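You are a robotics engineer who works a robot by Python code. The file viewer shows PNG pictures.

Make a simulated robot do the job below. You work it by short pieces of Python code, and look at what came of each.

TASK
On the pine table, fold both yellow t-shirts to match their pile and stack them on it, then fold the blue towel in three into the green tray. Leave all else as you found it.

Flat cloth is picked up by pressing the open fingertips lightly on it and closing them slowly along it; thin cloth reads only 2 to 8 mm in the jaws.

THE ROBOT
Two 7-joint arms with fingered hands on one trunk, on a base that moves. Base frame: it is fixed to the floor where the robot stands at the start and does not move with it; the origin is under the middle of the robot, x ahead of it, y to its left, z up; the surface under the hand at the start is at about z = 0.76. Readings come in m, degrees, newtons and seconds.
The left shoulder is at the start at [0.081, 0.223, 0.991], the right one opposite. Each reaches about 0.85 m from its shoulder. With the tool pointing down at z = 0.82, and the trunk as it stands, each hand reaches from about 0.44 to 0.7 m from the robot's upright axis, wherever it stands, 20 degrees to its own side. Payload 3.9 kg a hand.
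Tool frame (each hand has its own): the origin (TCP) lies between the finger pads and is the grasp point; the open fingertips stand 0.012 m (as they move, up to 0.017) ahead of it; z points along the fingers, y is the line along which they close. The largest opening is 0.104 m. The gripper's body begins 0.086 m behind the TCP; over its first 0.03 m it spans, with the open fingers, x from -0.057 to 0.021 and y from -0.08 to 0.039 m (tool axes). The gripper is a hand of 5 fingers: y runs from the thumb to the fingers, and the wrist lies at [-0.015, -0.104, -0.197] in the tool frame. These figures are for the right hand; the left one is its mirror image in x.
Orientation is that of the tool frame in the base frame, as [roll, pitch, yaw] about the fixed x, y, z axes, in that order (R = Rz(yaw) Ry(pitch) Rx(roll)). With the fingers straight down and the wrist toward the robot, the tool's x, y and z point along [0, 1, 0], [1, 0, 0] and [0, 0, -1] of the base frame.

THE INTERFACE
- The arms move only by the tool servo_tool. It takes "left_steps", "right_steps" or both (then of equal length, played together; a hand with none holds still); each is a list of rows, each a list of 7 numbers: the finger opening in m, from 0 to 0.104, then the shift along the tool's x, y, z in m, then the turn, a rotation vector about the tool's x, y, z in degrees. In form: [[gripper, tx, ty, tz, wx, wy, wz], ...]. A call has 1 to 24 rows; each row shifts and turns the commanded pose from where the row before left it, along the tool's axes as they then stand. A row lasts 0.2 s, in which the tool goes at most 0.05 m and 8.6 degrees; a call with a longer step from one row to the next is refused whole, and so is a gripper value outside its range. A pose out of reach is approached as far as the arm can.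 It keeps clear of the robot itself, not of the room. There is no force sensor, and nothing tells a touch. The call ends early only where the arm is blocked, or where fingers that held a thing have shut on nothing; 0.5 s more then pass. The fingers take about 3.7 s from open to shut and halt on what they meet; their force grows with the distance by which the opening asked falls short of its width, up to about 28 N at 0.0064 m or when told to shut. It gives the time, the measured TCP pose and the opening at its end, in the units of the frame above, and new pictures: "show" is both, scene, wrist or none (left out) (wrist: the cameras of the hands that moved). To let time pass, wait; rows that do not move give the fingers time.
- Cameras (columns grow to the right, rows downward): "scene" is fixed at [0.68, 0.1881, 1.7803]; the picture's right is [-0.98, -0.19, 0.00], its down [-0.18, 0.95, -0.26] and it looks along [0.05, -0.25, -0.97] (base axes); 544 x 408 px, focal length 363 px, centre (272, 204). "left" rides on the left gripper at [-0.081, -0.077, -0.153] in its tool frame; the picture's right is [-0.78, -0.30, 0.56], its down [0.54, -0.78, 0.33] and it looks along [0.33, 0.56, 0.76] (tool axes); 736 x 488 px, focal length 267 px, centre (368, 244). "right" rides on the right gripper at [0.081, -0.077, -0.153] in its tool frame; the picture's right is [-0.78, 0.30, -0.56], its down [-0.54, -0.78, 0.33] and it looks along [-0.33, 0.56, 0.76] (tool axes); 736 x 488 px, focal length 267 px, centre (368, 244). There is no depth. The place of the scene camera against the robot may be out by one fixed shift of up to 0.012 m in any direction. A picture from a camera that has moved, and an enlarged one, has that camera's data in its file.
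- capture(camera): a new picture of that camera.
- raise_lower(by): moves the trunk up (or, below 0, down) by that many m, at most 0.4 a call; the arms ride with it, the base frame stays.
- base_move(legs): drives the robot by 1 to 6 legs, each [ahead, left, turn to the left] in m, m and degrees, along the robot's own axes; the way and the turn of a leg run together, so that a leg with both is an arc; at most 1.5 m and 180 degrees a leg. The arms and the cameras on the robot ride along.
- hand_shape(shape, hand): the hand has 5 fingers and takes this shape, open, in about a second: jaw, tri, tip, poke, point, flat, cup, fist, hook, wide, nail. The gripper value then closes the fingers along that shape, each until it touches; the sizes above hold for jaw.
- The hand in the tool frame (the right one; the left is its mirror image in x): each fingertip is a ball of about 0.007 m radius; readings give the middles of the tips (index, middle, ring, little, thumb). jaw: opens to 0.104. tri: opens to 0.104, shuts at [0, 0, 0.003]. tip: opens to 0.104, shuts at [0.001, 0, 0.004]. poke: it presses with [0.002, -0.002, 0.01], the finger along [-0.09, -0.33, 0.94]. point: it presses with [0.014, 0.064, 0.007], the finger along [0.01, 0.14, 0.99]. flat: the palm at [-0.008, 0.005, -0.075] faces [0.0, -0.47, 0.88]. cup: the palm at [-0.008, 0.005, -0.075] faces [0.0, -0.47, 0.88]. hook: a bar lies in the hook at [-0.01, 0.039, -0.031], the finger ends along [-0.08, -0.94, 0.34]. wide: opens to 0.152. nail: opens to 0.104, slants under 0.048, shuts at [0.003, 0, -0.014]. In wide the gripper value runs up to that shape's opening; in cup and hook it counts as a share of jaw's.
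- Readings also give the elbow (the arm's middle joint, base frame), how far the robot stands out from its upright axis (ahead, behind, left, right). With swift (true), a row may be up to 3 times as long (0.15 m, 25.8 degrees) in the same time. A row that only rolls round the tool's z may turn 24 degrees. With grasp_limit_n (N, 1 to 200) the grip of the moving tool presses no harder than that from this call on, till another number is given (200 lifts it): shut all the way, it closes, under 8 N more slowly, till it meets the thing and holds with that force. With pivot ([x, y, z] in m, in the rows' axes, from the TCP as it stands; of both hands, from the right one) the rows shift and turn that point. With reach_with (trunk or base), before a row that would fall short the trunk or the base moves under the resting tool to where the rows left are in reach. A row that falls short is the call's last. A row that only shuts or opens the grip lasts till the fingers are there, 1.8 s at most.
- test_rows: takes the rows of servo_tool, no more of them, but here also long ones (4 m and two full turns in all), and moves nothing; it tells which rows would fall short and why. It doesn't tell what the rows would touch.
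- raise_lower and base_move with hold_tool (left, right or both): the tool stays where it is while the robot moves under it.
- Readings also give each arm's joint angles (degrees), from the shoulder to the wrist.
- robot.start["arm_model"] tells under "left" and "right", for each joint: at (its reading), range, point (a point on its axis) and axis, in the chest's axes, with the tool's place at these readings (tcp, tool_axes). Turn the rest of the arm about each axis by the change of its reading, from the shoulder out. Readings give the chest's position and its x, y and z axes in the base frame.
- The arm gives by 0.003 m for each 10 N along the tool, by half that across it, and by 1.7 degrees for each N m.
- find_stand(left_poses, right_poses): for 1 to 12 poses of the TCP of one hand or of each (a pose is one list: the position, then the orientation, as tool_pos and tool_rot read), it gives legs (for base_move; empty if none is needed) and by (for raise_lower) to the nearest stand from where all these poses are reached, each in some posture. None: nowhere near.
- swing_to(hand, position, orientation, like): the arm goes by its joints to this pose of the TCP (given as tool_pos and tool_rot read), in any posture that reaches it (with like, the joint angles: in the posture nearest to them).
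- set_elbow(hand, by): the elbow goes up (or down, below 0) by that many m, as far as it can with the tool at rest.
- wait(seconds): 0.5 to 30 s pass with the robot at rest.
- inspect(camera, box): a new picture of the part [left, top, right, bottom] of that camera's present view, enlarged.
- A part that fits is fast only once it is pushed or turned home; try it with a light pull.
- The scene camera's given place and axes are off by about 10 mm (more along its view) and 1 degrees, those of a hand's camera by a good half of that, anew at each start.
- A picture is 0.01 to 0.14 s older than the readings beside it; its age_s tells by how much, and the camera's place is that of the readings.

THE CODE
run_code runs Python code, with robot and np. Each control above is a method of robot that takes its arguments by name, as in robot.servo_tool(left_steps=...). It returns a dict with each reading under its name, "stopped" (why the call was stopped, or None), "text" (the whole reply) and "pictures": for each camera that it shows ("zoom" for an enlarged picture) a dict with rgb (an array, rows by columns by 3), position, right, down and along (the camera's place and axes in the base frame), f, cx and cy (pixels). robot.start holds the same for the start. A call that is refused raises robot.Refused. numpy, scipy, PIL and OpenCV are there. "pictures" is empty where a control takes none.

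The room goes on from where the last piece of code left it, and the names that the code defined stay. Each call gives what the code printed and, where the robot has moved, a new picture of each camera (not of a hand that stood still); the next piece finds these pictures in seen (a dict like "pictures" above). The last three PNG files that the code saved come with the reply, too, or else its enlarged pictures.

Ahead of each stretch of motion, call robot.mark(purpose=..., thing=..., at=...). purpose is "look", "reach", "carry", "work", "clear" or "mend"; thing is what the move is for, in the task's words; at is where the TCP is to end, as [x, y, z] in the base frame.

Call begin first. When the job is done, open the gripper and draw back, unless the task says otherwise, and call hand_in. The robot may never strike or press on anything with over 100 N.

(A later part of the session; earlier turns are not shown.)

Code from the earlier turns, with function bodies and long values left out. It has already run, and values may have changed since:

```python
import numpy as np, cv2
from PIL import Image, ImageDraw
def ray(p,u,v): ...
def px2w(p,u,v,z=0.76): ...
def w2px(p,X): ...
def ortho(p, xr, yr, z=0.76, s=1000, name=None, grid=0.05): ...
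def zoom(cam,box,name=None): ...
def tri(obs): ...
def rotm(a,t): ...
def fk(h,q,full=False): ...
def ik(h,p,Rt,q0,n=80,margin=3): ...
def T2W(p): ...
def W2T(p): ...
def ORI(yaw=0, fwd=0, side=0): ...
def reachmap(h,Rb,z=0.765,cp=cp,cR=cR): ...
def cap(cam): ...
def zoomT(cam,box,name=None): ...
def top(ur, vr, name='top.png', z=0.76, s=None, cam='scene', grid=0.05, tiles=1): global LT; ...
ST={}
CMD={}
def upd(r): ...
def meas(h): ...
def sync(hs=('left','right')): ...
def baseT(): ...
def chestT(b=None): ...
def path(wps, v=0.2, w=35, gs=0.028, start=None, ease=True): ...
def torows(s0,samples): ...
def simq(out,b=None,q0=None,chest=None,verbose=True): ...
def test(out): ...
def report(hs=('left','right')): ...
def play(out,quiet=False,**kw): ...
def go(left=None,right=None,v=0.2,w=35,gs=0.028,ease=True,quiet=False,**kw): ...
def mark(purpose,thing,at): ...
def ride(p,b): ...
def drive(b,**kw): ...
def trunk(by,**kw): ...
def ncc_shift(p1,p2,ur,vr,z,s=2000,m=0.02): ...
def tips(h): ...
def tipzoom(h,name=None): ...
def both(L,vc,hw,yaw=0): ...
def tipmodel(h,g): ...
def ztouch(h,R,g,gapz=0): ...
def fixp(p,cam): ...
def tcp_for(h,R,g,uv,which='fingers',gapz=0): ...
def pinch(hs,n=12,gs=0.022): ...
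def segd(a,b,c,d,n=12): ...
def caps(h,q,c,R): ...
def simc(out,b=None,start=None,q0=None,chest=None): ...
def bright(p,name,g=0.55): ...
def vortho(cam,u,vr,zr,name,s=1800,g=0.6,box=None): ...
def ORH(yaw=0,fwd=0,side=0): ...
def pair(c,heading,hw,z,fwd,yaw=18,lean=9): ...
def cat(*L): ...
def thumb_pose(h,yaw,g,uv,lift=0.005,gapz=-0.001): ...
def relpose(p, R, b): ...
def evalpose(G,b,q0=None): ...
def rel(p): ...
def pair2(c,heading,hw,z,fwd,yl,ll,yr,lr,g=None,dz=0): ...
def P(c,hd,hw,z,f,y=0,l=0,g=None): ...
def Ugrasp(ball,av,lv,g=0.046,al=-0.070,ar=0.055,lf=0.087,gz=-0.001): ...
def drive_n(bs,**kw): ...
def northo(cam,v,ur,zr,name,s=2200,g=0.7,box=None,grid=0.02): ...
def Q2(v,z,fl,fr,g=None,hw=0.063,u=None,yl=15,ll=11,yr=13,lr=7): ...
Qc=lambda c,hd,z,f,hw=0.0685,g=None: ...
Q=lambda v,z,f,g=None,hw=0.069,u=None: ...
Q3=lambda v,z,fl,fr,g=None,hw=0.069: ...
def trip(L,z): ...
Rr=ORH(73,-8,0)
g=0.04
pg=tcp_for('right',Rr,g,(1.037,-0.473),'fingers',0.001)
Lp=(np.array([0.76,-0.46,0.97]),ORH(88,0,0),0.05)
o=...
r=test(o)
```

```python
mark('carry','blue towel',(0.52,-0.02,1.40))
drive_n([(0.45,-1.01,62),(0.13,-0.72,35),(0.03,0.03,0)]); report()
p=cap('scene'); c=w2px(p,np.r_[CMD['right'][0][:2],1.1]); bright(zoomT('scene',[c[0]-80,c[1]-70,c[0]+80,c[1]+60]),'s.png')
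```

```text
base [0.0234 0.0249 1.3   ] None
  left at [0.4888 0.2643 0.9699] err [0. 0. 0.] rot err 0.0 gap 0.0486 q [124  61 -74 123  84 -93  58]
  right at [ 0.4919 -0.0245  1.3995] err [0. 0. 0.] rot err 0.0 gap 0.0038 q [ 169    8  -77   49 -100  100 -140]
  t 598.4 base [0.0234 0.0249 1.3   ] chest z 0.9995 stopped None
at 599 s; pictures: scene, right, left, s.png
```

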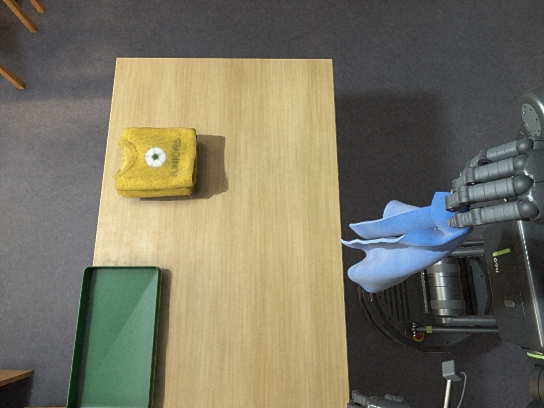

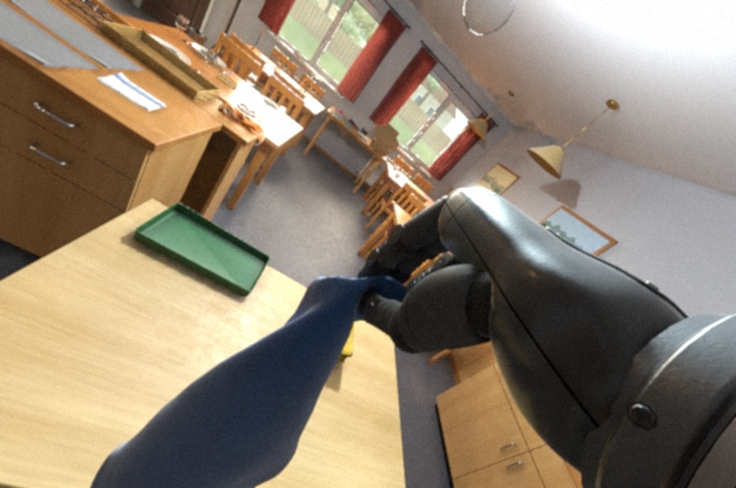

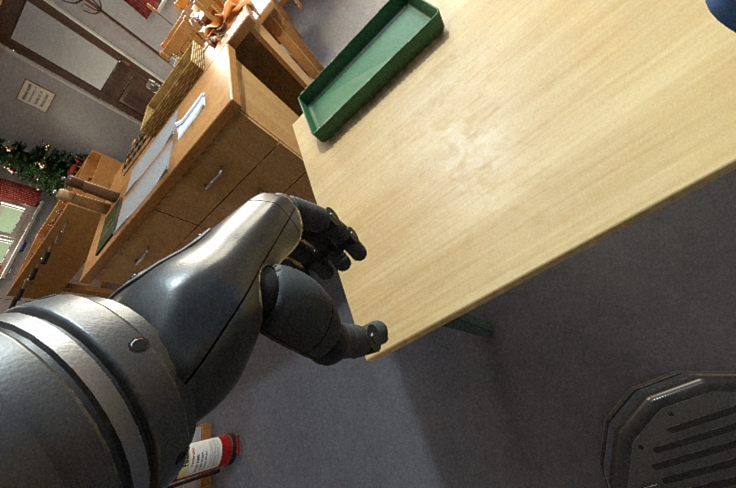

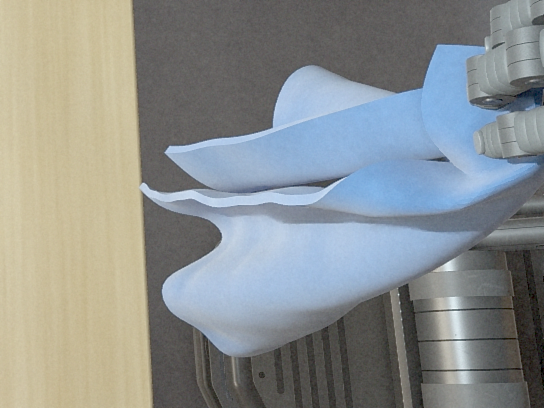

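```python
tipzoom('right','r.png')
print(tri([(cap('left'),232,68),(cap('right'),154,147)]), ST['right_finger_gap'])
W={'right':[((0.66,-0.07,1.36),ORH(-20,30,0),None),((0.80,-0.11,1.265),ORH(-35,32,0),None),((0.755,-0.07,1.16),ORH(-40,25,0),None),((0.675,0.0,1.02),ORH(-40,14,0),None),((0.60,0.065,0.90),ORH(-40,3,0),None),((0.555,0.105,0.81),ORH(-40,-5,0),None)]}
Lp=(np.array([0.52,0.43,0.95]),ORH(0,0,0),0.046); W['left']=[(np.array([0.505,0.35,0.96]),ORH(0,0,0),0.046)]+[Lp]*5
o=path(W,v=[0.2,0.2,0.16,0.18,0.18,0.15])
simc(o); r=test(o)
```

```text
(array([1.1284, 0.4044, 0.9805]), [0.022950359697774012, 0.02295035969777409]) 0.0038
n 27 clear (np.float64(0.288), 'cam', 'fore', 20) low (np.float64(0.935), 'right', 'wrist', 26)
   left bad [] min [118.  62. -76. 108.  83. -92.  28.] max [123.  78. -75. 122.  84. -83.  57.]
   right bad [(4, 0.003), (5, 0.013), (6, 0.065), (7, 0.036), (8, 0.036), (9, 0.037), (10, 0.068), (11, 0.013), (13, 0.009), (14, 0.02), (15, 0.035), (16, 0.051), (17, 0.068), (18, 0.084), (19, 0.1), (20, 0.115), (21, 0.129), (22, 0.141), (23, 0.151), (24, 0.16), (25, 0.167), (26, 0.17)] min [ 110.  -20. -106.    5. -128.   75. -149.] max [ 167.    7.  -77.   46.  -91.  101. -115.]
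right hand would fall short: row 5, 6, 7, 8, 9, 10, 11 (row 5: the arm is stretched; short by 0.04 m and 4.0 degrees; another posture of the arm reaches the last pose; with reach_with the robot looks for a place from which the rows are in reach)
left fingertips at the last pose, as now bent (base frame): [[0.464, 0.519, 0.946], [0.46, 0.536, 0.946], [0.457, 0.552, 0.949], [0.458, 0.567, 0.962], [0.399, 0.514, 0.947]]
right fingertips at the last pose, as now bent (base frame): [[0.538, 0.208, 0.805], [0.531, 0.192, 0.804], [0.517, 0.181, 0.81], [0.511, 0.167, 0.823], [0.52, 0.208, 0.809]]
at 603 s; pictures: scene, r.png
```

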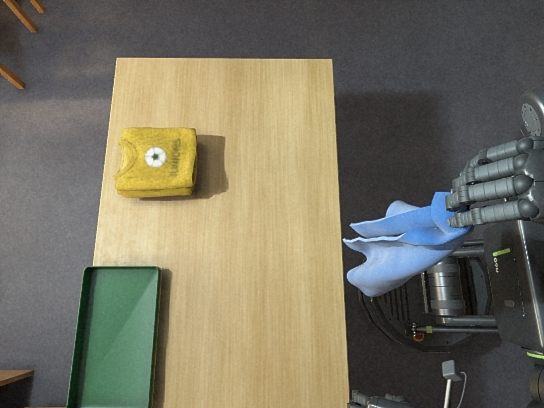

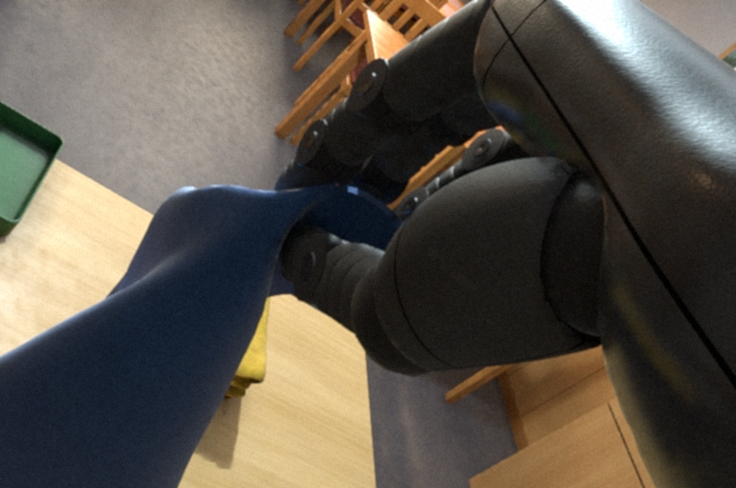

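```python
W={'right':[((0.60,-0.015,1.35),ORH(2,28,0),None),((0.67,-0.02,1.275),ORH(3,26,0),None),((0.68,-0.09,1.21),ORH(3,22,0),None),((0.69,-0.22,1.08),ORH(3,14,0),None),((0.70,-0.36,0.95),ORH(3,6,0),None)]}
Lp=(np.array([0.60,0.25,0.96]),ORH(0,0,0),0.046); L0=(CMD['left'][0],CMD['left'][1],0.046)
W['left']=[L0,L0,L0,Lp,(np.array([0.68,0.16,0.93]),ORH(-10,0,0),0.046)]
o=path(W,v=[0.18,0.18,0.15,0.17,0.17])
simc(o); r=test(o)
if 'every row' in r['text']:
    mark('work','blue towel',(0.70,-0.36,0.95))
    play(o,grasp_limit_n=20)
    top((0.48,0.95),(-0.45,0.25),'top.png',z=0.775,tiles=2)
```

```text
n 22 clear (np.float64(0.262), 'cam', 'cam', 7) low (np.float64(0.999), 'right', 'fore', 21)
   left bad [] min [115.  31. -81.  82.  73. -93.  41.] max [123.  61. -75. 123.  83. -77.  58.]
   right bad [] min [ 121.    7.  -88.   46. -106.   66. -163.] max [ 167.   58.  -77.   82.  -98.   98. -138.]
every row is in reach
left fingertips at the last pose, as now bent (base frame): [[0.67, 0.277, 0.926], [0.67, 0.294, 0.926], [0.67, 0.311, 0.929], [0.673, 0.325, 0.942], [0.606, 0.284, 0.927]]
right fingertips at the last pose, as now bent (base frame): [[0.763, -0.214, 0.946], [0.769, -0.232, 0.946], [0.765, -0.249, 0.95], [0.768, -0.264, 0.963], [0.75, -0.227, 0.947]]
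  right at [ 0.7002 -0.3603  0.9501] err [ 0.0002 -0.0003  0.0001] rot err 0.2 gap 0.003 q [ 121   59  -88   76  -98   66 -162]
  left at [0.6794 0.159  0.9308] err [-0.0006 -0.001   0.0008] rot err 0.4 gap 0.0464 q [115  31 -81  82  73 -77  41]
  t 608.9 base [0.0234 0.0249 1.3   ] chest z 1.0003 stopped None
top.png u=0.950-row/1571, v=0.250-col/1571
at 609 s; pictures: scene, right, left, top.png
```

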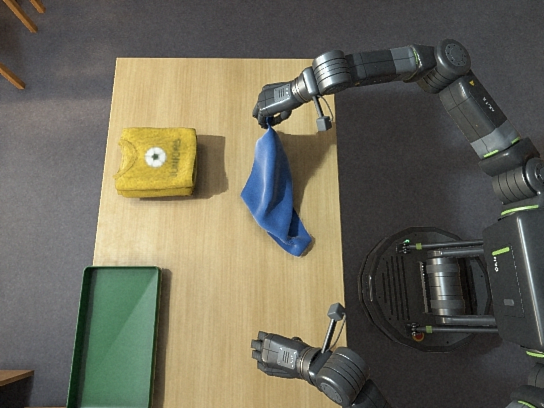

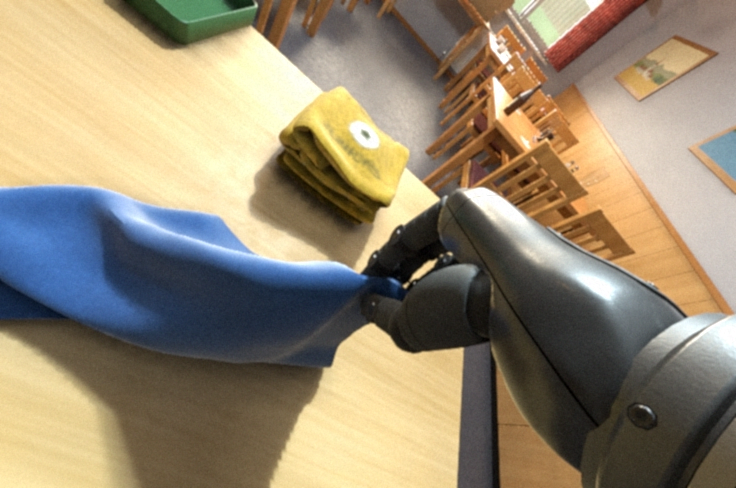

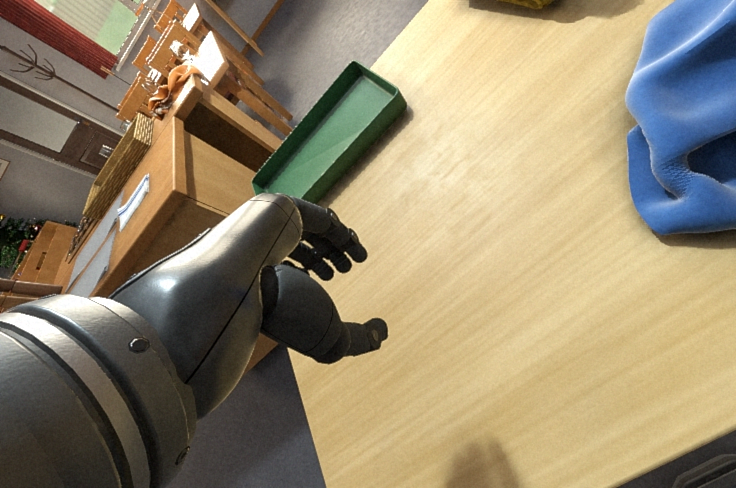

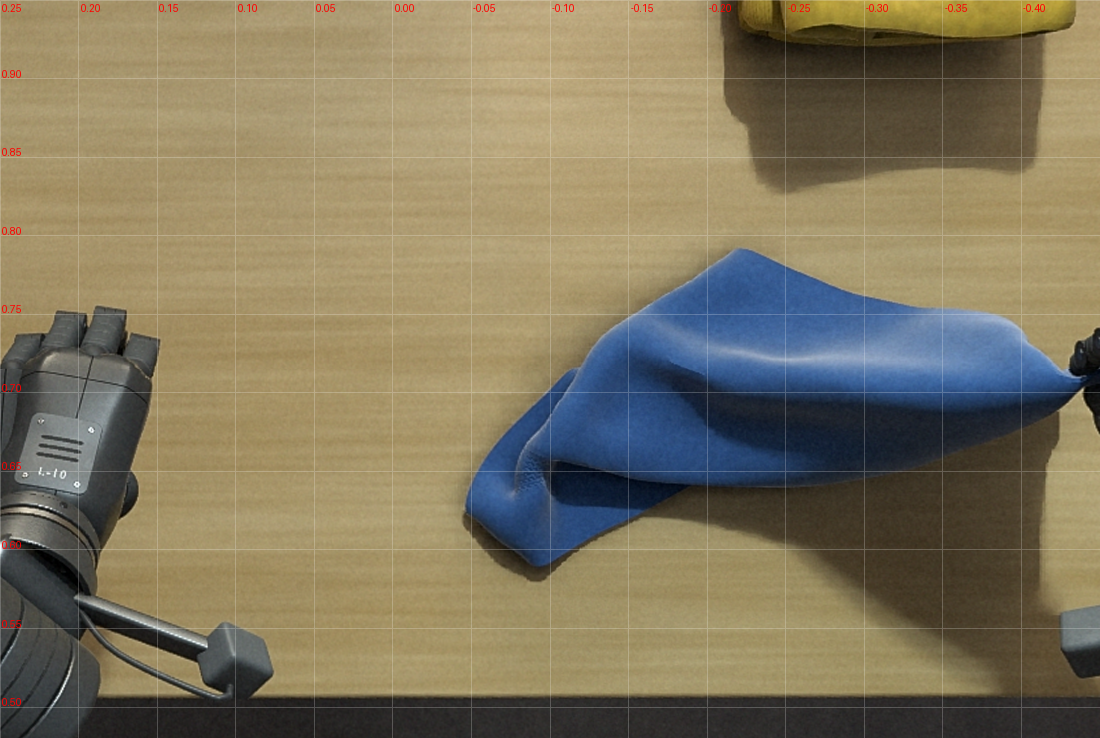

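```python
pr=zoomT('right',[60,150,360,390]); bright(pr,'r.png'); ps=zoomT('scene',[220,110,320,260]); bright(ps,'s.png'); bright(zoomT('left',[560,0,736,250]),'l.png')
PR=cap('right'); PS=cap('scene')
print(tri([(PR,219,217),(PS,*w2px(PS,np.array([0.791,-0.221,0.775])))]))
```

```text
(array([ 0.7917, -0.2229,  0.7688]), [0.00013596370612405556, 0.0001359637061239952])
at 610 s; pictures: r.png, s.png, l.png
```

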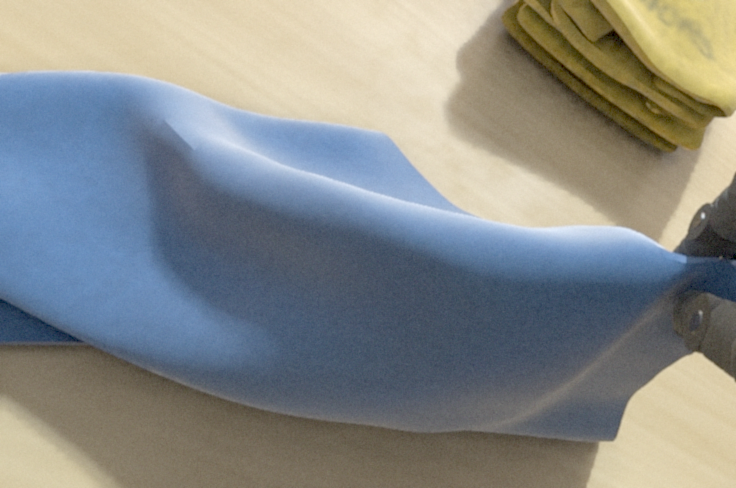

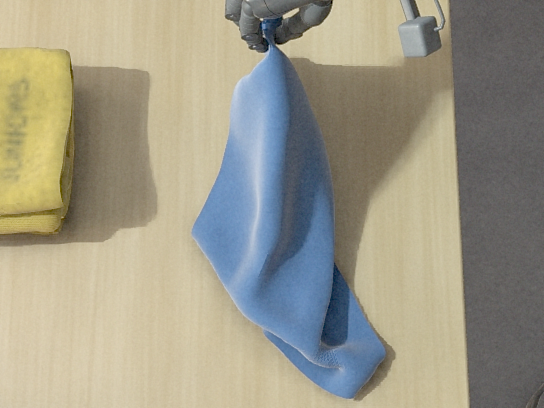

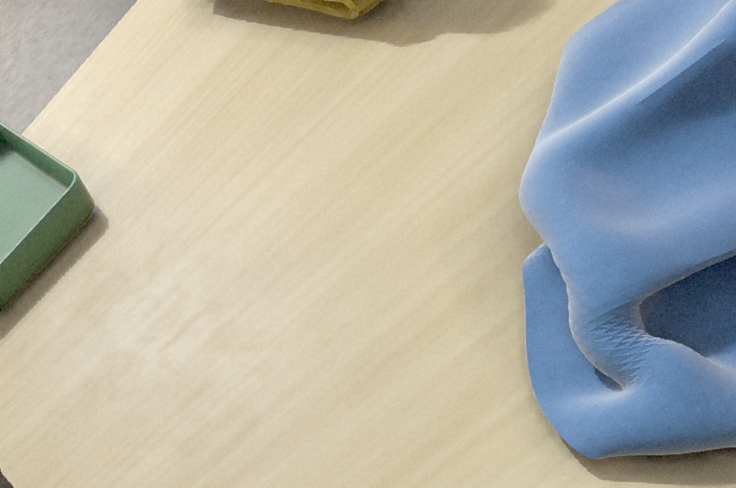

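```python
Bt=(0.12,-0.10,-4)
Rl=ORH(-68,2,0); g=0.04
pg=tcp_for('left',Rl,g,(0.752,-0.213),'mid',-0.002); print((tipmodel('left',g)@Rl.T+pg).round(3).tolist())
print(evalpose({'left':(pg,Rl,g),'right':CMD['right']},Bt))
mark('reach','blue towel',pg)
drive(Bt,hold_tool='right'); report()
o=path({'left':[((0.765,-0.10,0.90),ORH(-45,2,0),g),(pg+[0.008,0.015,0.07],Rl,g)]},v=0.18)
simc(o); r=test(o)
if 'every row' in r['text']:
    play(o)
    top((0.66,0.84),(-0.32,-0.1),'l.png',z=0.768,cam='left',grid=0.02,s=3500)
    top((0.66,0.84),(-0.32,-0.1),'r.png',z=0.768,cam='right',grid=0.02,s=3500)
```

```text
[[0.757, -0.241, 0.767], [0.773, -0.235, 0.767], [0.788, -0.229, 0.771], [0.802, -0.224, 0.783], [0.742, -0.187, 0.766]]
((np.float64(0.1410757928561003), 'palm', 'fing'), {'left': np.float64(0.00012602589598979832), 'right': np.float64(1.2095576399404464e-05)}, {'left': array([ 96.6489,  11.1489, -80.9607,  64.7454,  88.4236, -55.2101,
       -13.7518]), 'right': array([ 124.2716,   52.6863,  -89.427 ,  103.9601, -105.2148,   72.5508,
       -132.5873])})
base [ 0.1222 -0.0963 -4.    ] None
  left at [ 0.7888 -0.0237  0.9301] err [0. 0. 0.] rot err 0.0 gap 0.0464 q [116  31 -81  82  73 -77  41]
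  right at [ 0.7035 -0.3572  0.9498] err [0. 0. 0.] rot err 0.0 gap 0.003 q [ 124   53  -89  105 -105   73 -132]
  t 613.7 base [ 0.1222 -0.0963 -4.    ] chest z 0.9986 stopped None
n 9 clear (np.float64(0.121), 'palm', 'fing', 8) low (np.float64(0.936), 'left', 'fore', 8)
   left bad [] min [102.  12. -81.  65.  74. -76. -14.] max [115.  31. -77.  84.  91. -63.  38.]
   right bad [] min [ 124.   53.  -89.  104. -105.   73. -132.] max [ 124.   53.  -89.  104. -105.   73. -132.]
every row is in reach
left fingertips at the last pose, as now bent (base frame): [[0.795, -0.082, 0.838], [0.809, -0.073, 0.838], [0.824, -0.064, 0.841], [0.836, -0.058, 0.854], [0.767, -0.028, 0.837]]
  left at [ 0.7599 -0.1979  0.8405] err [-0.0001  0.0001  0.    ] rot err 0.1 gap 0.041 q [102  12 -75  66  90 -63 -13]
  t 616.1 base [ 0.1222 -0.0963 -4.    ] chest z 0.9977 stopped None
l.png u=0.840-row/3500, v=-0.100-col/3500
r.png u=0.840-row/3500, v=-0.100-col/3500
at 616 s; pictures: scene, left, l.png, r.png
```

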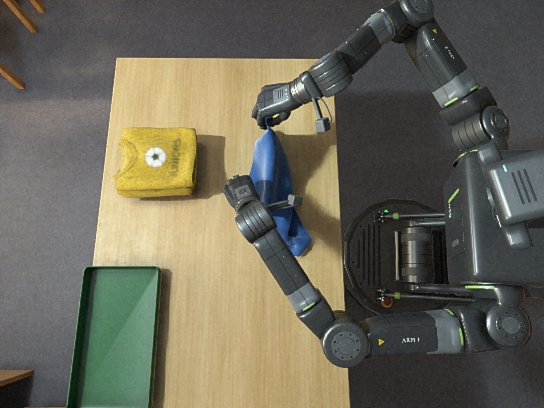

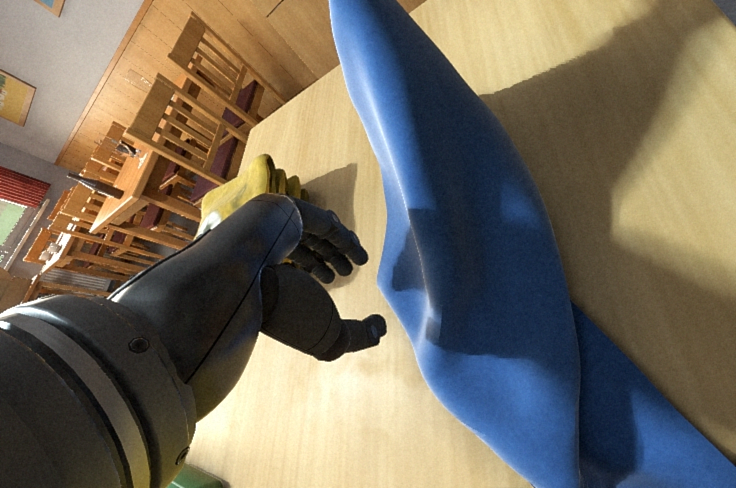

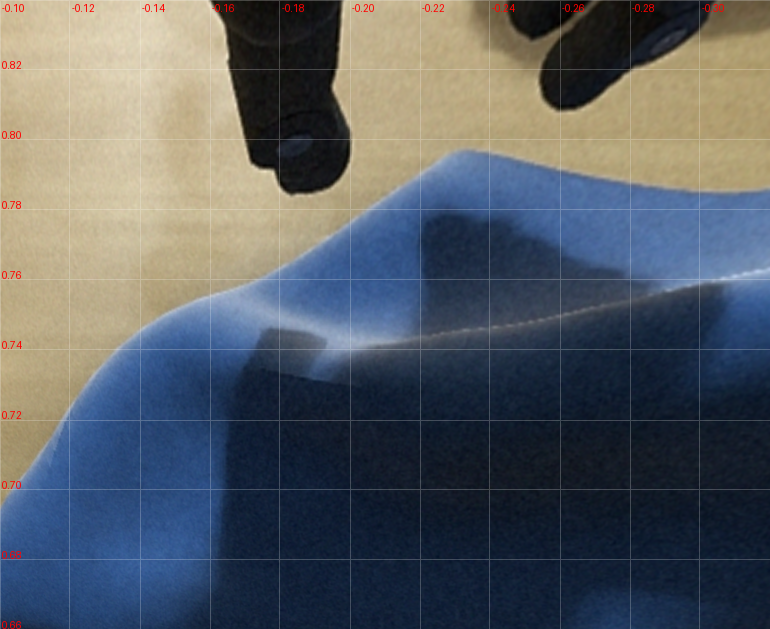

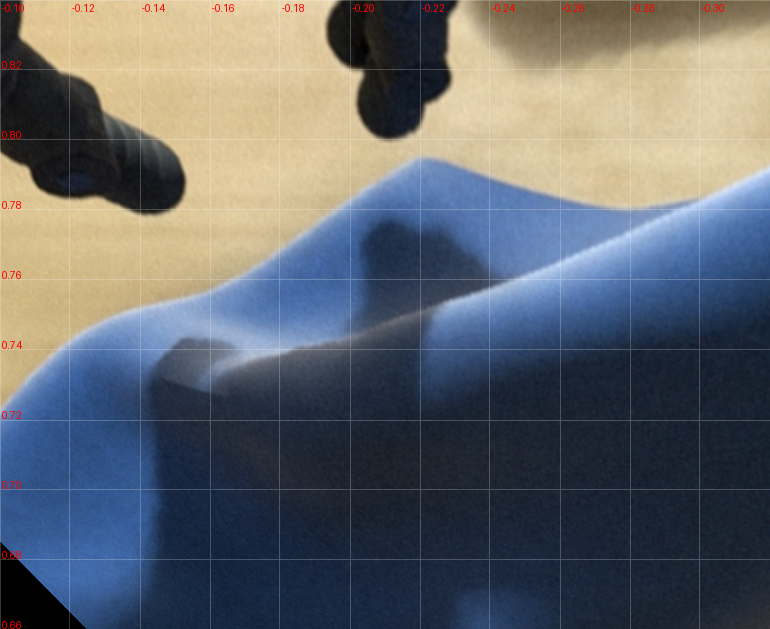

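```python
g=0.046; pg=tcp_for('left',Rl,g,(0.754,-0.217),'mid',-0.0015); print((tipmodel('left',g)@Rl.T+pg).round(3).tolist())
o=path({'left':[(pg+[0.002,0.002,0.025],Rl,g),(pg,Rl,g)]},v=[0.1,0.05])
simc(o); r=test(o)
if 'every row' in r['text']:
    play(o); pinch(['left'],n=16)
    tipzoom('left','l.png'); bright(cap('right'),'r.png'); bright(zoomT('scene',[200,100,330,270]),'s.png')
```

```text
[[0.76, -0.248, 0.768], [0.776, -0.241, 0.768], [0.791, -0.236, 0.772], [0.805, -0.231, 0.784], [0.742, -0.188, 0.767]]
n 6 clear (np.float64(0.12), 'palm', 'fing', 0) low (np.float64(0.867), 'left', 'wrist', 5)
   left bad [] min [ 96.  10. -78.  64.  86. -62. -13.] max [101.  12. -76.  65.  89. -57. -13.]
   right bad [] min [ 124.   53.  -89.  104. -105.   73. -132.] max [ 124.   53.  -89.  104. -105.   73. -132.]
every row is in reach
left fingertips at the last pose, as now bent (base frame): [[0.791, -0.099, 0.768], [0.805, -0.09, 0.768], [0.819, -0.082, 0.771], [0.832, -0.076, 0.784], [0.766, -0.05, 0.767]]
  left at [ 0.7541 -0.2182  0.7785] err [ 0.0001 -0.0012  0.0074] rot err 0.4 gap 0.0467 q [ 97  10 -79  65  87 -57 -12]
  t 617.9 base [ 0.1221 -0.0962 -4.    ] chest z 0.999 stopped None
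  left at [ 0.7543 -0.218   0.7765] err [ 0.0003 -0.001   0.0054] rot err 0.4 gap 0.015 q [ 97  10 -79  65  86 -56 -12]
  t 622.0 base [ 0.1221 -0.0964 -4.    ] chest z 0.9988 stopped None
[[-0.0065, 0.014, 0.0029], [0.0111, 0.0157, 0.004], [-0.0027, -0.0073, 0.0011]]
at 622 s; pictures: scene, left, l.png, r.png, s.png
```

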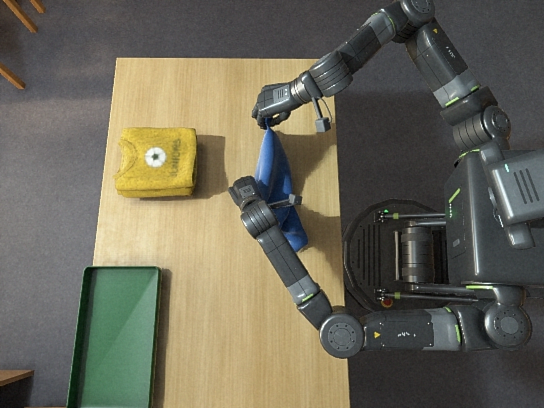

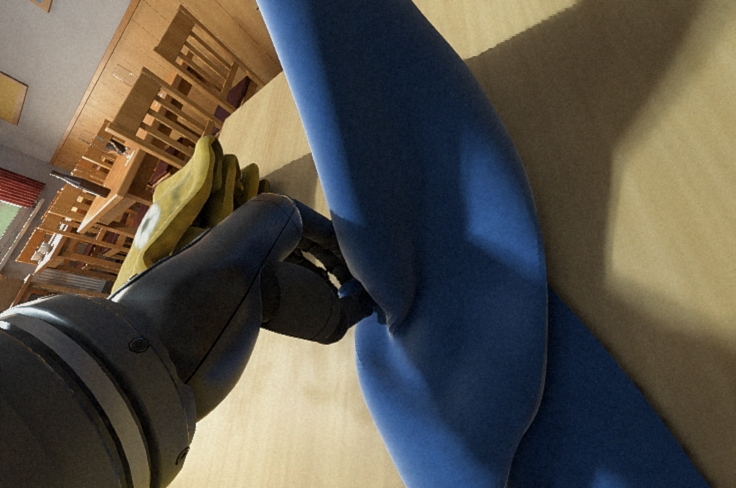

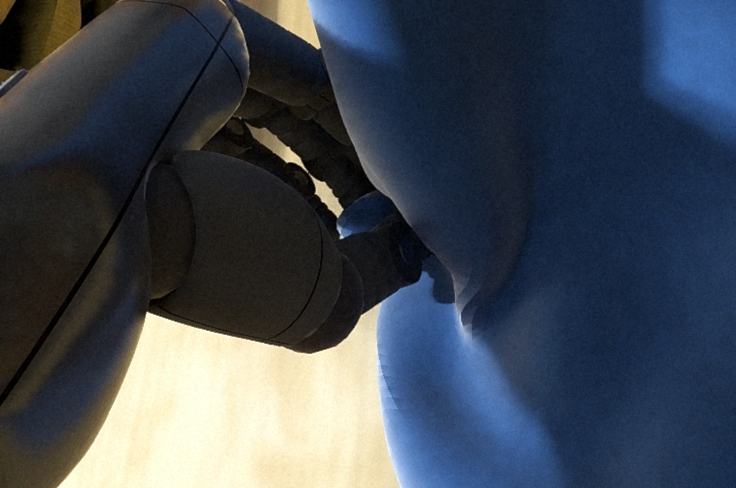

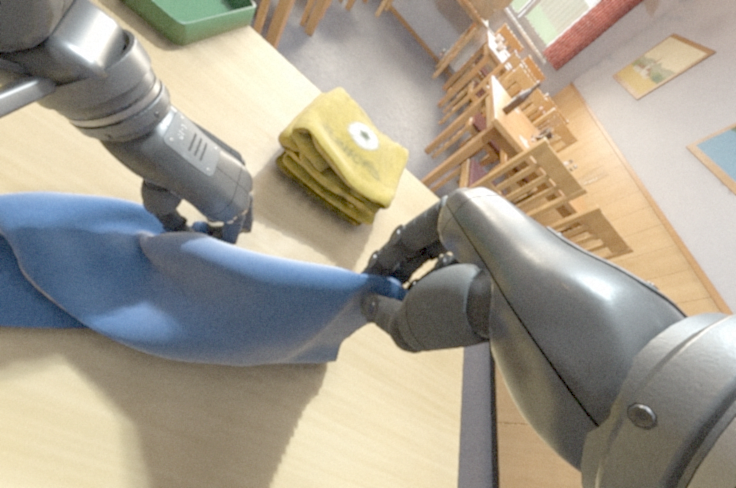

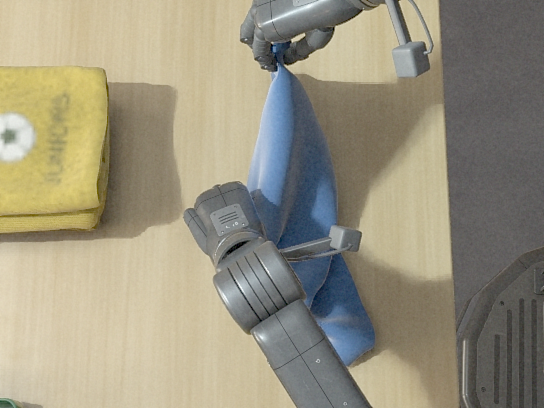

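```python
import inspect
report()
```

```text
  left at [ 0.7543 -0.218   0.7765] err [ 0.0003 -0.001   0.0054] rot err 0.4 gap 0.015 q [ 97  10 -79  65  86 -56 -12]
  right at [ 0.7029 -0.3577  0.9501] err [-0.0006 -0.0005  0.0003] rot err 0.0 gap 0.003 q [ 124   53  -89  104 -105   73 -132]
  t 622.0 base [ 0.1221 -0.0964 -4.    ] chest z 0.9988 stopped None
at 622 s; pictures: none, as the robot has not moved
```

```python
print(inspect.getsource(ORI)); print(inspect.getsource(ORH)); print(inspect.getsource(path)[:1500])
cap('scene'); 
top((0.45,1.25),(-0.55,0.40),'top.png',tiles=2)
for h in ('left','right'):
    p=cap(h); Image.fromarray(p['rgb']).save(h+'_c.png')
```

```text
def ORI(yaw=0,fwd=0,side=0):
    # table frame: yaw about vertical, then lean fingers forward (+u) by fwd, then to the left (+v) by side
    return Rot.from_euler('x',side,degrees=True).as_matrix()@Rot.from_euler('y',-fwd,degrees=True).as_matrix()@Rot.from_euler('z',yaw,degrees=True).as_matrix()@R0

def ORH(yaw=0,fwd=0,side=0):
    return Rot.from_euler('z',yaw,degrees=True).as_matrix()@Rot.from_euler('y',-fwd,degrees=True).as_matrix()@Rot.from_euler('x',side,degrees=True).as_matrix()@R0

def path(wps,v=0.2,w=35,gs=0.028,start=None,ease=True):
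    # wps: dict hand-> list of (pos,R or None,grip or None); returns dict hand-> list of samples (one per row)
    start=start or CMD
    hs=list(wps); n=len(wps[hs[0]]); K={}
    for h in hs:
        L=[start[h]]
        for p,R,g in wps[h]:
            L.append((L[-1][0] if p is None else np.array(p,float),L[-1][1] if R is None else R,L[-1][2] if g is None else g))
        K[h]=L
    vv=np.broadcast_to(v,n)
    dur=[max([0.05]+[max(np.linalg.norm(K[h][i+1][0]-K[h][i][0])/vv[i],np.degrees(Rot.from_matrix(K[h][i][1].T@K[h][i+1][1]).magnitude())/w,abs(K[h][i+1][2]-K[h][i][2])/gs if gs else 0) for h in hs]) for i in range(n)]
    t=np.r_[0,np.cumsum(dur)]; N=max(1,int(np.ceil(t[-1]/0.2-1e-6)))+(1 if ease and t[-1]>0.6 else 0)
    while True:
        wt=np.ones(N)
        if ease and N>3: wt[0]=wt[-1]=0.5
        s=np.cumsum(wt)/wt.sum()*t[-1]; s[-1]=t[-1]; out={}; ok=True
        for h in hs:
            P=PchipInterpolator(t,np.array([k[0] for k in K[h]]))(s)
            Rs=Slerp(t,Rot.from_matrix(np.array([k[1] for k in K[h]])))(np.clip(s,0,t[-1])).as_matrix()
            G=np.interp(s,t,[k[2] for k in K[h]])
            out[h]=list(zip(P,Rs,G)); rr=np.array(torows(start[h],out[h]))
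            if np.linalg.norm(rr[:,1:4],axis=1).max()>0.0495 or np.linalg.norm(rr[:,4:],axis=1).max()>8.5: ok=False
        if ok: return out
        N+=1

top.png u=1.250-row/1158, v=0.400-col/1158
at 622 s; pictures: top.png, left_c.png, right_c.png
```

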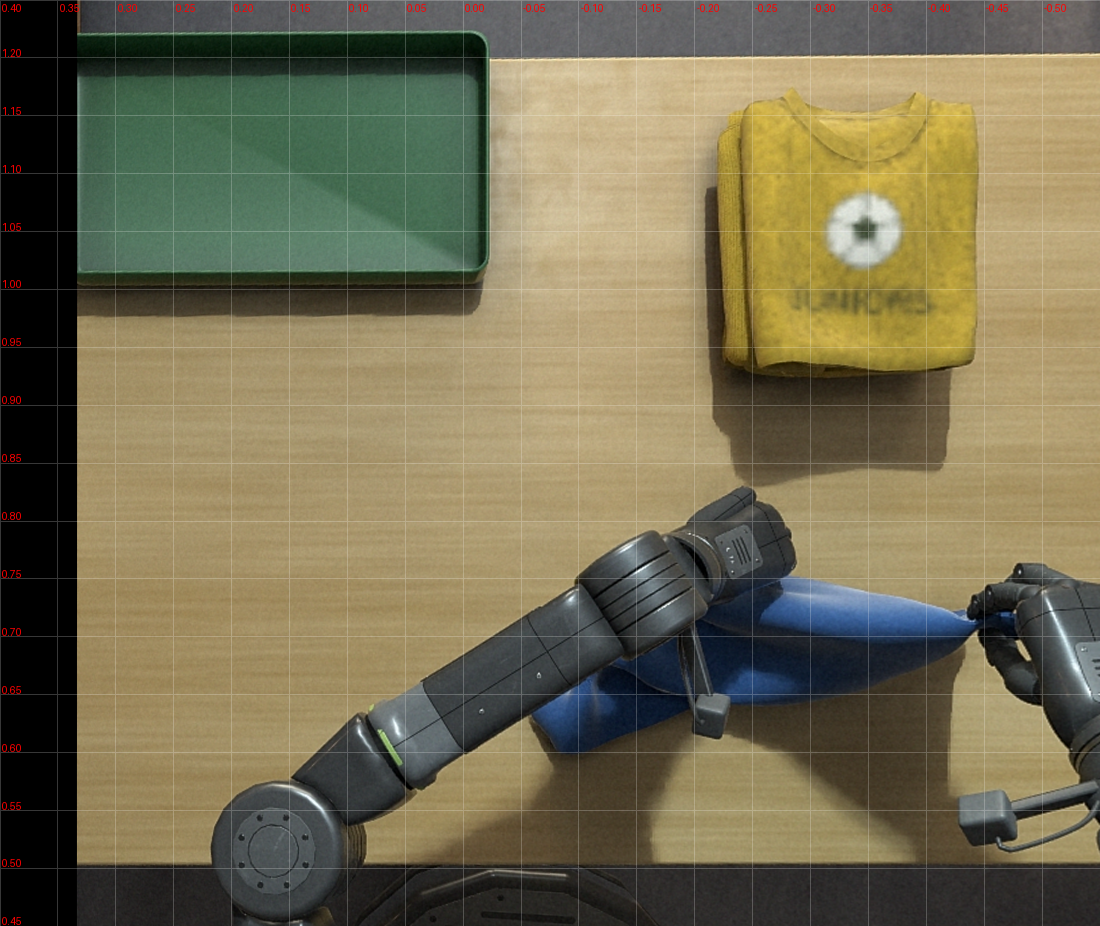

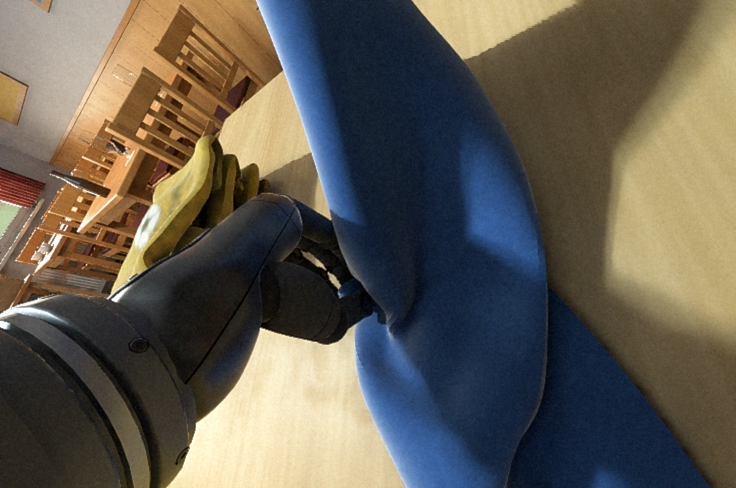

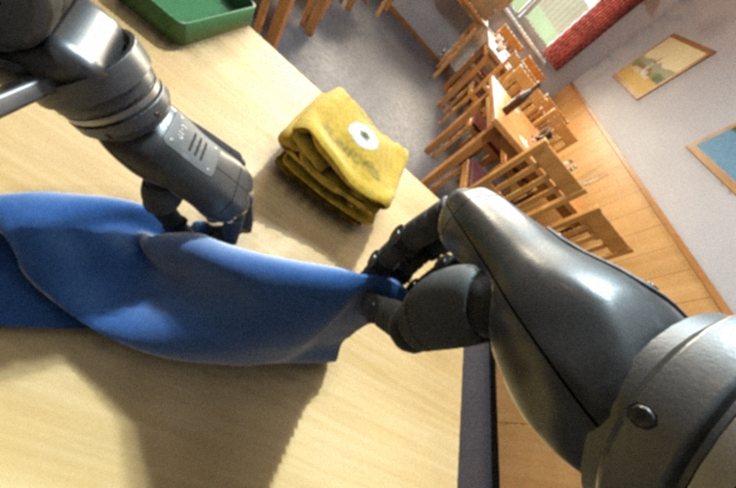

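```python
mark('work','blue towel',(0.70,-0.01,1.25))
o=path({'left':[((0.745,-0.195,0.85),ORH(-62,3,0),None),((0.72,-0.115,0.99),ORH(-35,8,0),None),((0.70,-0.03,1.15),ORH(-12,16,0),None),((0.70,-0.005,1.26),ORH(-5,22,0),None)],
        'right':[((0.703,-0.36,0.96),ORH(3,6,0),None),((0.70,-0.335,1.02),ORH(3,9,0),None),((0.70,-0.255,1.15),ORH(3,16,0),None),((0.70,-0.23,1.26),ORH(3,22,0),None)]},v=0.18)
simc(o); r=test(o)
print([round(float(np.linalg.norm(a[0]-b[0])),3) for a,b in zip(o['left'],o['right'])])
if 'every row' in r['text']: play(o)
```

```text
n 17 clear (np.float64(0.037), 'cam', 'cam', 16) low (np.float64(0.883), 'left', 'wrist', 0)
   left bad [] min [ 98.  11. -79.  66.  73. -95. -11.] max [147.  33. -72.  95.  86. -57.  50.]
   right bad [] min [ 124.   22.  -89.   69. -105.   73. -138.] max [ 150.   53.  -79.  104. -100.   86. -129.]
every row is in reach
left fingertips at the last pose, as now bent (base frame): [[0.703, 0.12, 1.262], [0.702, 0.137, 1.262], [0.696, 0.153, 1.263], [0.691, 0.168, 1.276], [0.682, 0.122, 1.256]]
right fingertips at the last pose, as now bent (base frame): [[0.739, -0.088, 1.26], [0.743, -0.106, 1.26], [0.739, -0.122, 1.261], [0.74, -0.137, 1.274], [0.726, -0.099, 1.256]]
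[0.224, 0.21, 0.202, 0.201, 0.204, 0.211, 0.218, 0.224, 0.228, 0.229, 0.228, 0.226, 0.225, 0.225, 0.225, 0.225, 0.225]
  left at [ 0.6992 -0.0043  1.2595] err [-0.0008  0.0007 -0.0005] rot err 0.2 gap 0.0066 q [147  26 -72  75  74 -95  45]
  right at [ 0.6997 -0.2307  1.2602] err [-0.0003 -0.0007  0.0002] rot err 0.2 gap 0.003 q [ 150   22  -78   69 -100   87 -138]
  t 626.6 base [ 0.1222 -0.0963 -4.    ] chest z 0.9986 stopped None
at 627 s; pictures: scene, right, left
```

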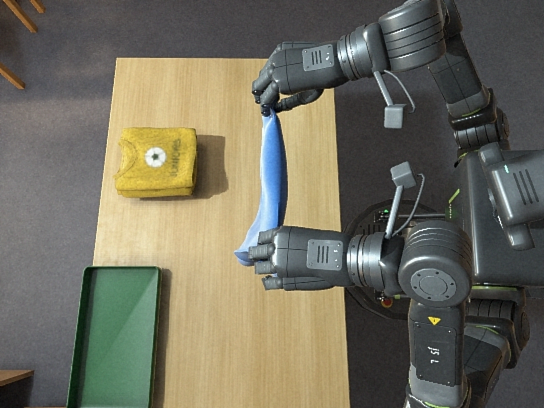

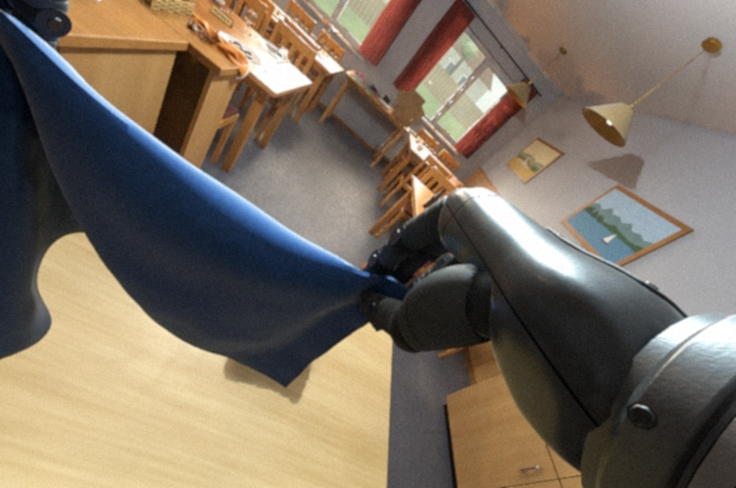

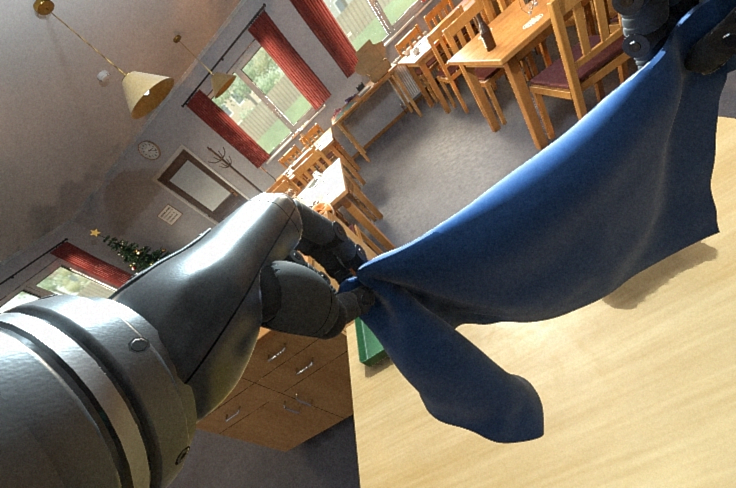

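```python
a=vortho('left',0.70,(-0.35,0.2),(0.72,1.32),'vl.png')
b=vortho('right',0.70,(-0.35,0.2),(0.72,1.32),'vr.png')
zoomT('scene',[190,80,350,310],'z.png');
```

```text
at 629 s; pictures: vl.png, vr.png, z.png
```

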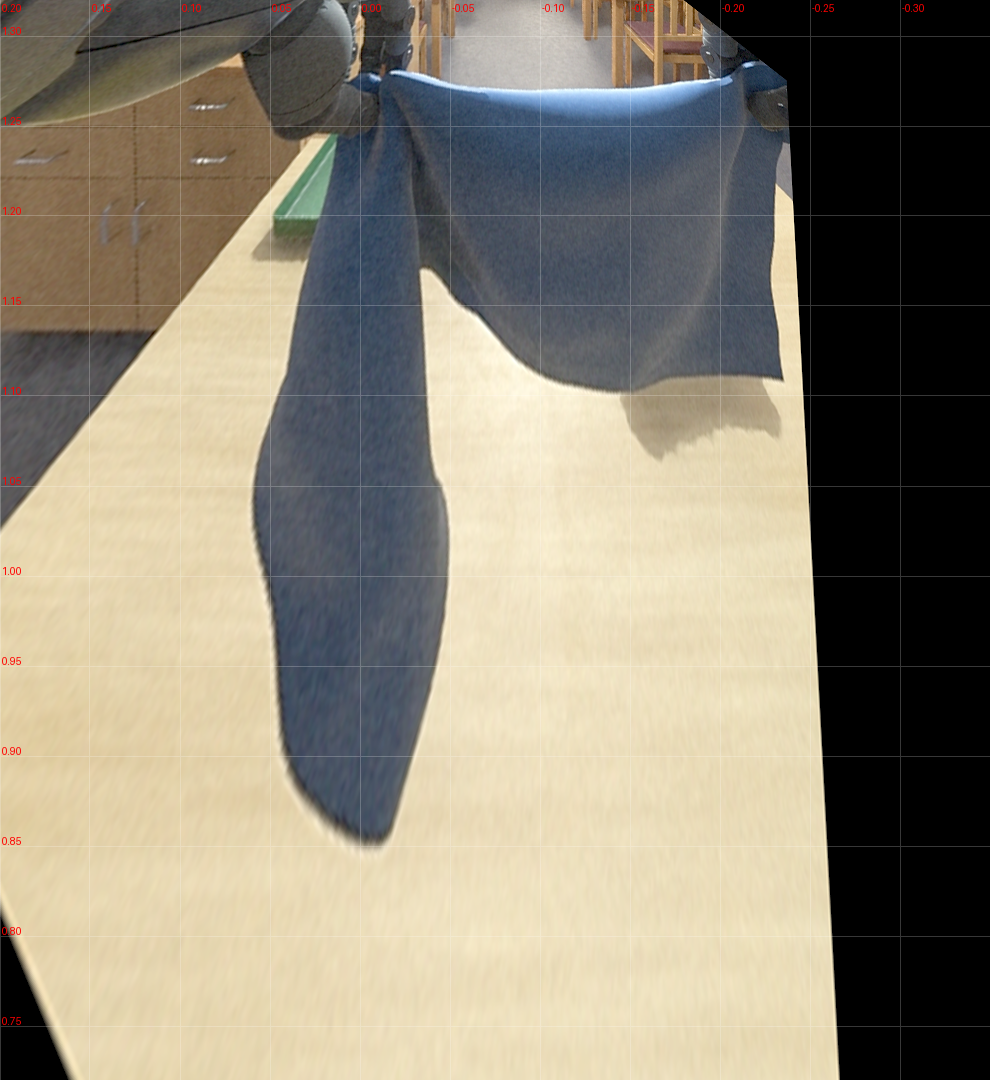

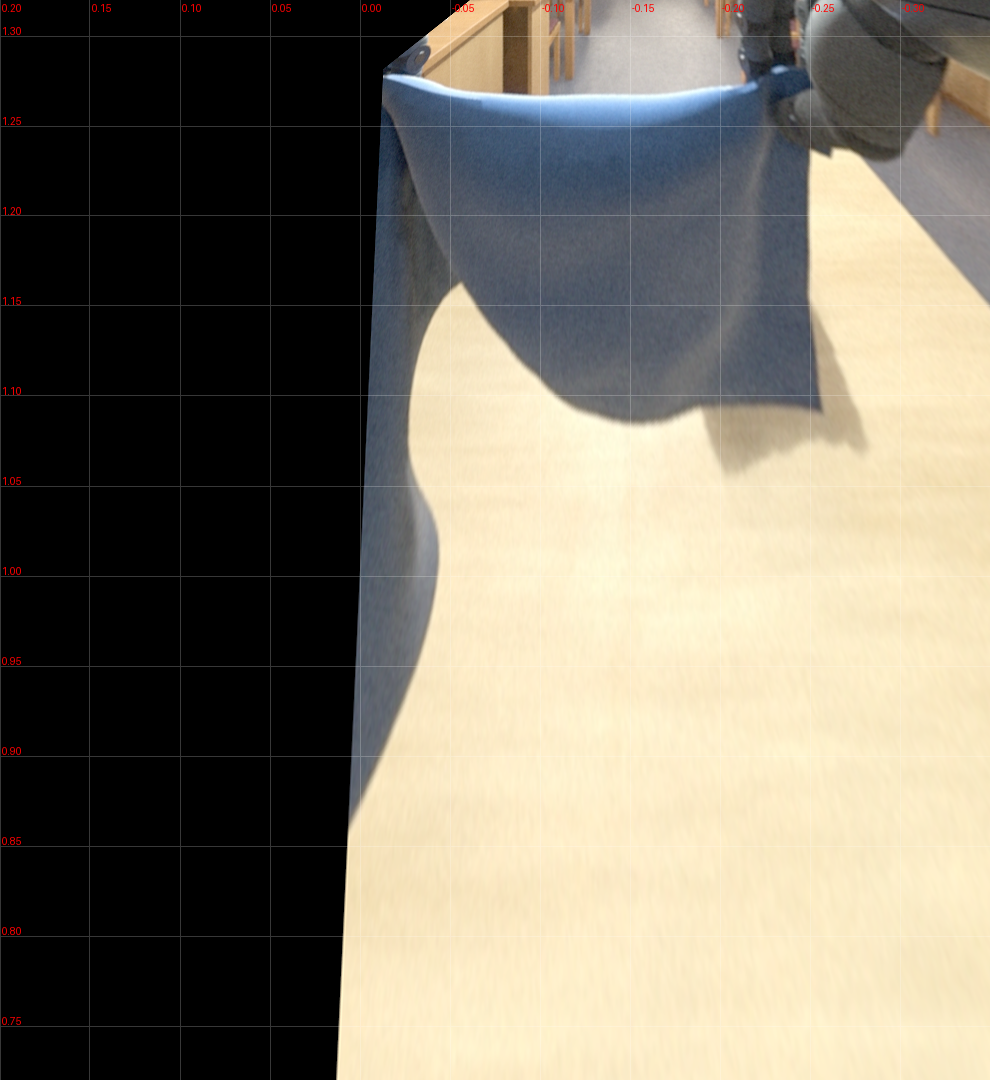

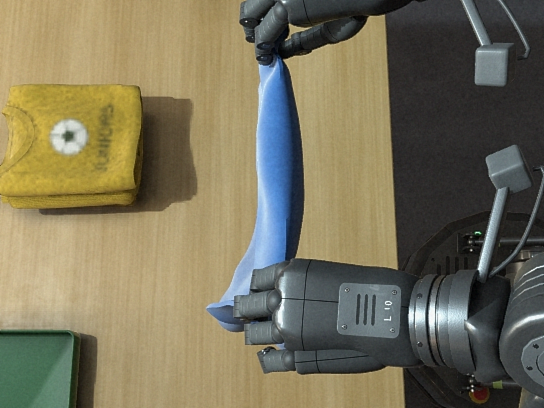

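```python
pl=cap('left'); pr=cap('right'); ps=cap('scene')
print(pl['position'],pr['position'],ps['position'])
def br(p,name,g=0.5):
    im=(255*(p['rgb']/255.)**g).astype(np.uint8); Image.fromarray(im).resize((im.shape[1]*3//2,im.shape[0]*3//2),Image.LANCZOS).save(name)
a=zoomT('left',[330,0,736,460]); br(a,'a.png')
b=zoomT('right',[0,0,440,420]); br(b,'b.png')
c=zoomT('scene',[215,95,315,285]); br(c,'c.png',0.7)
```

```text
[ 0.5633 -0.0766  1.3729] [ 0.5674 -0.1558  1.3728] [0.7007 0.0693 1.7803]
at 629 s; pictures: a.png, b.png, c.png
```

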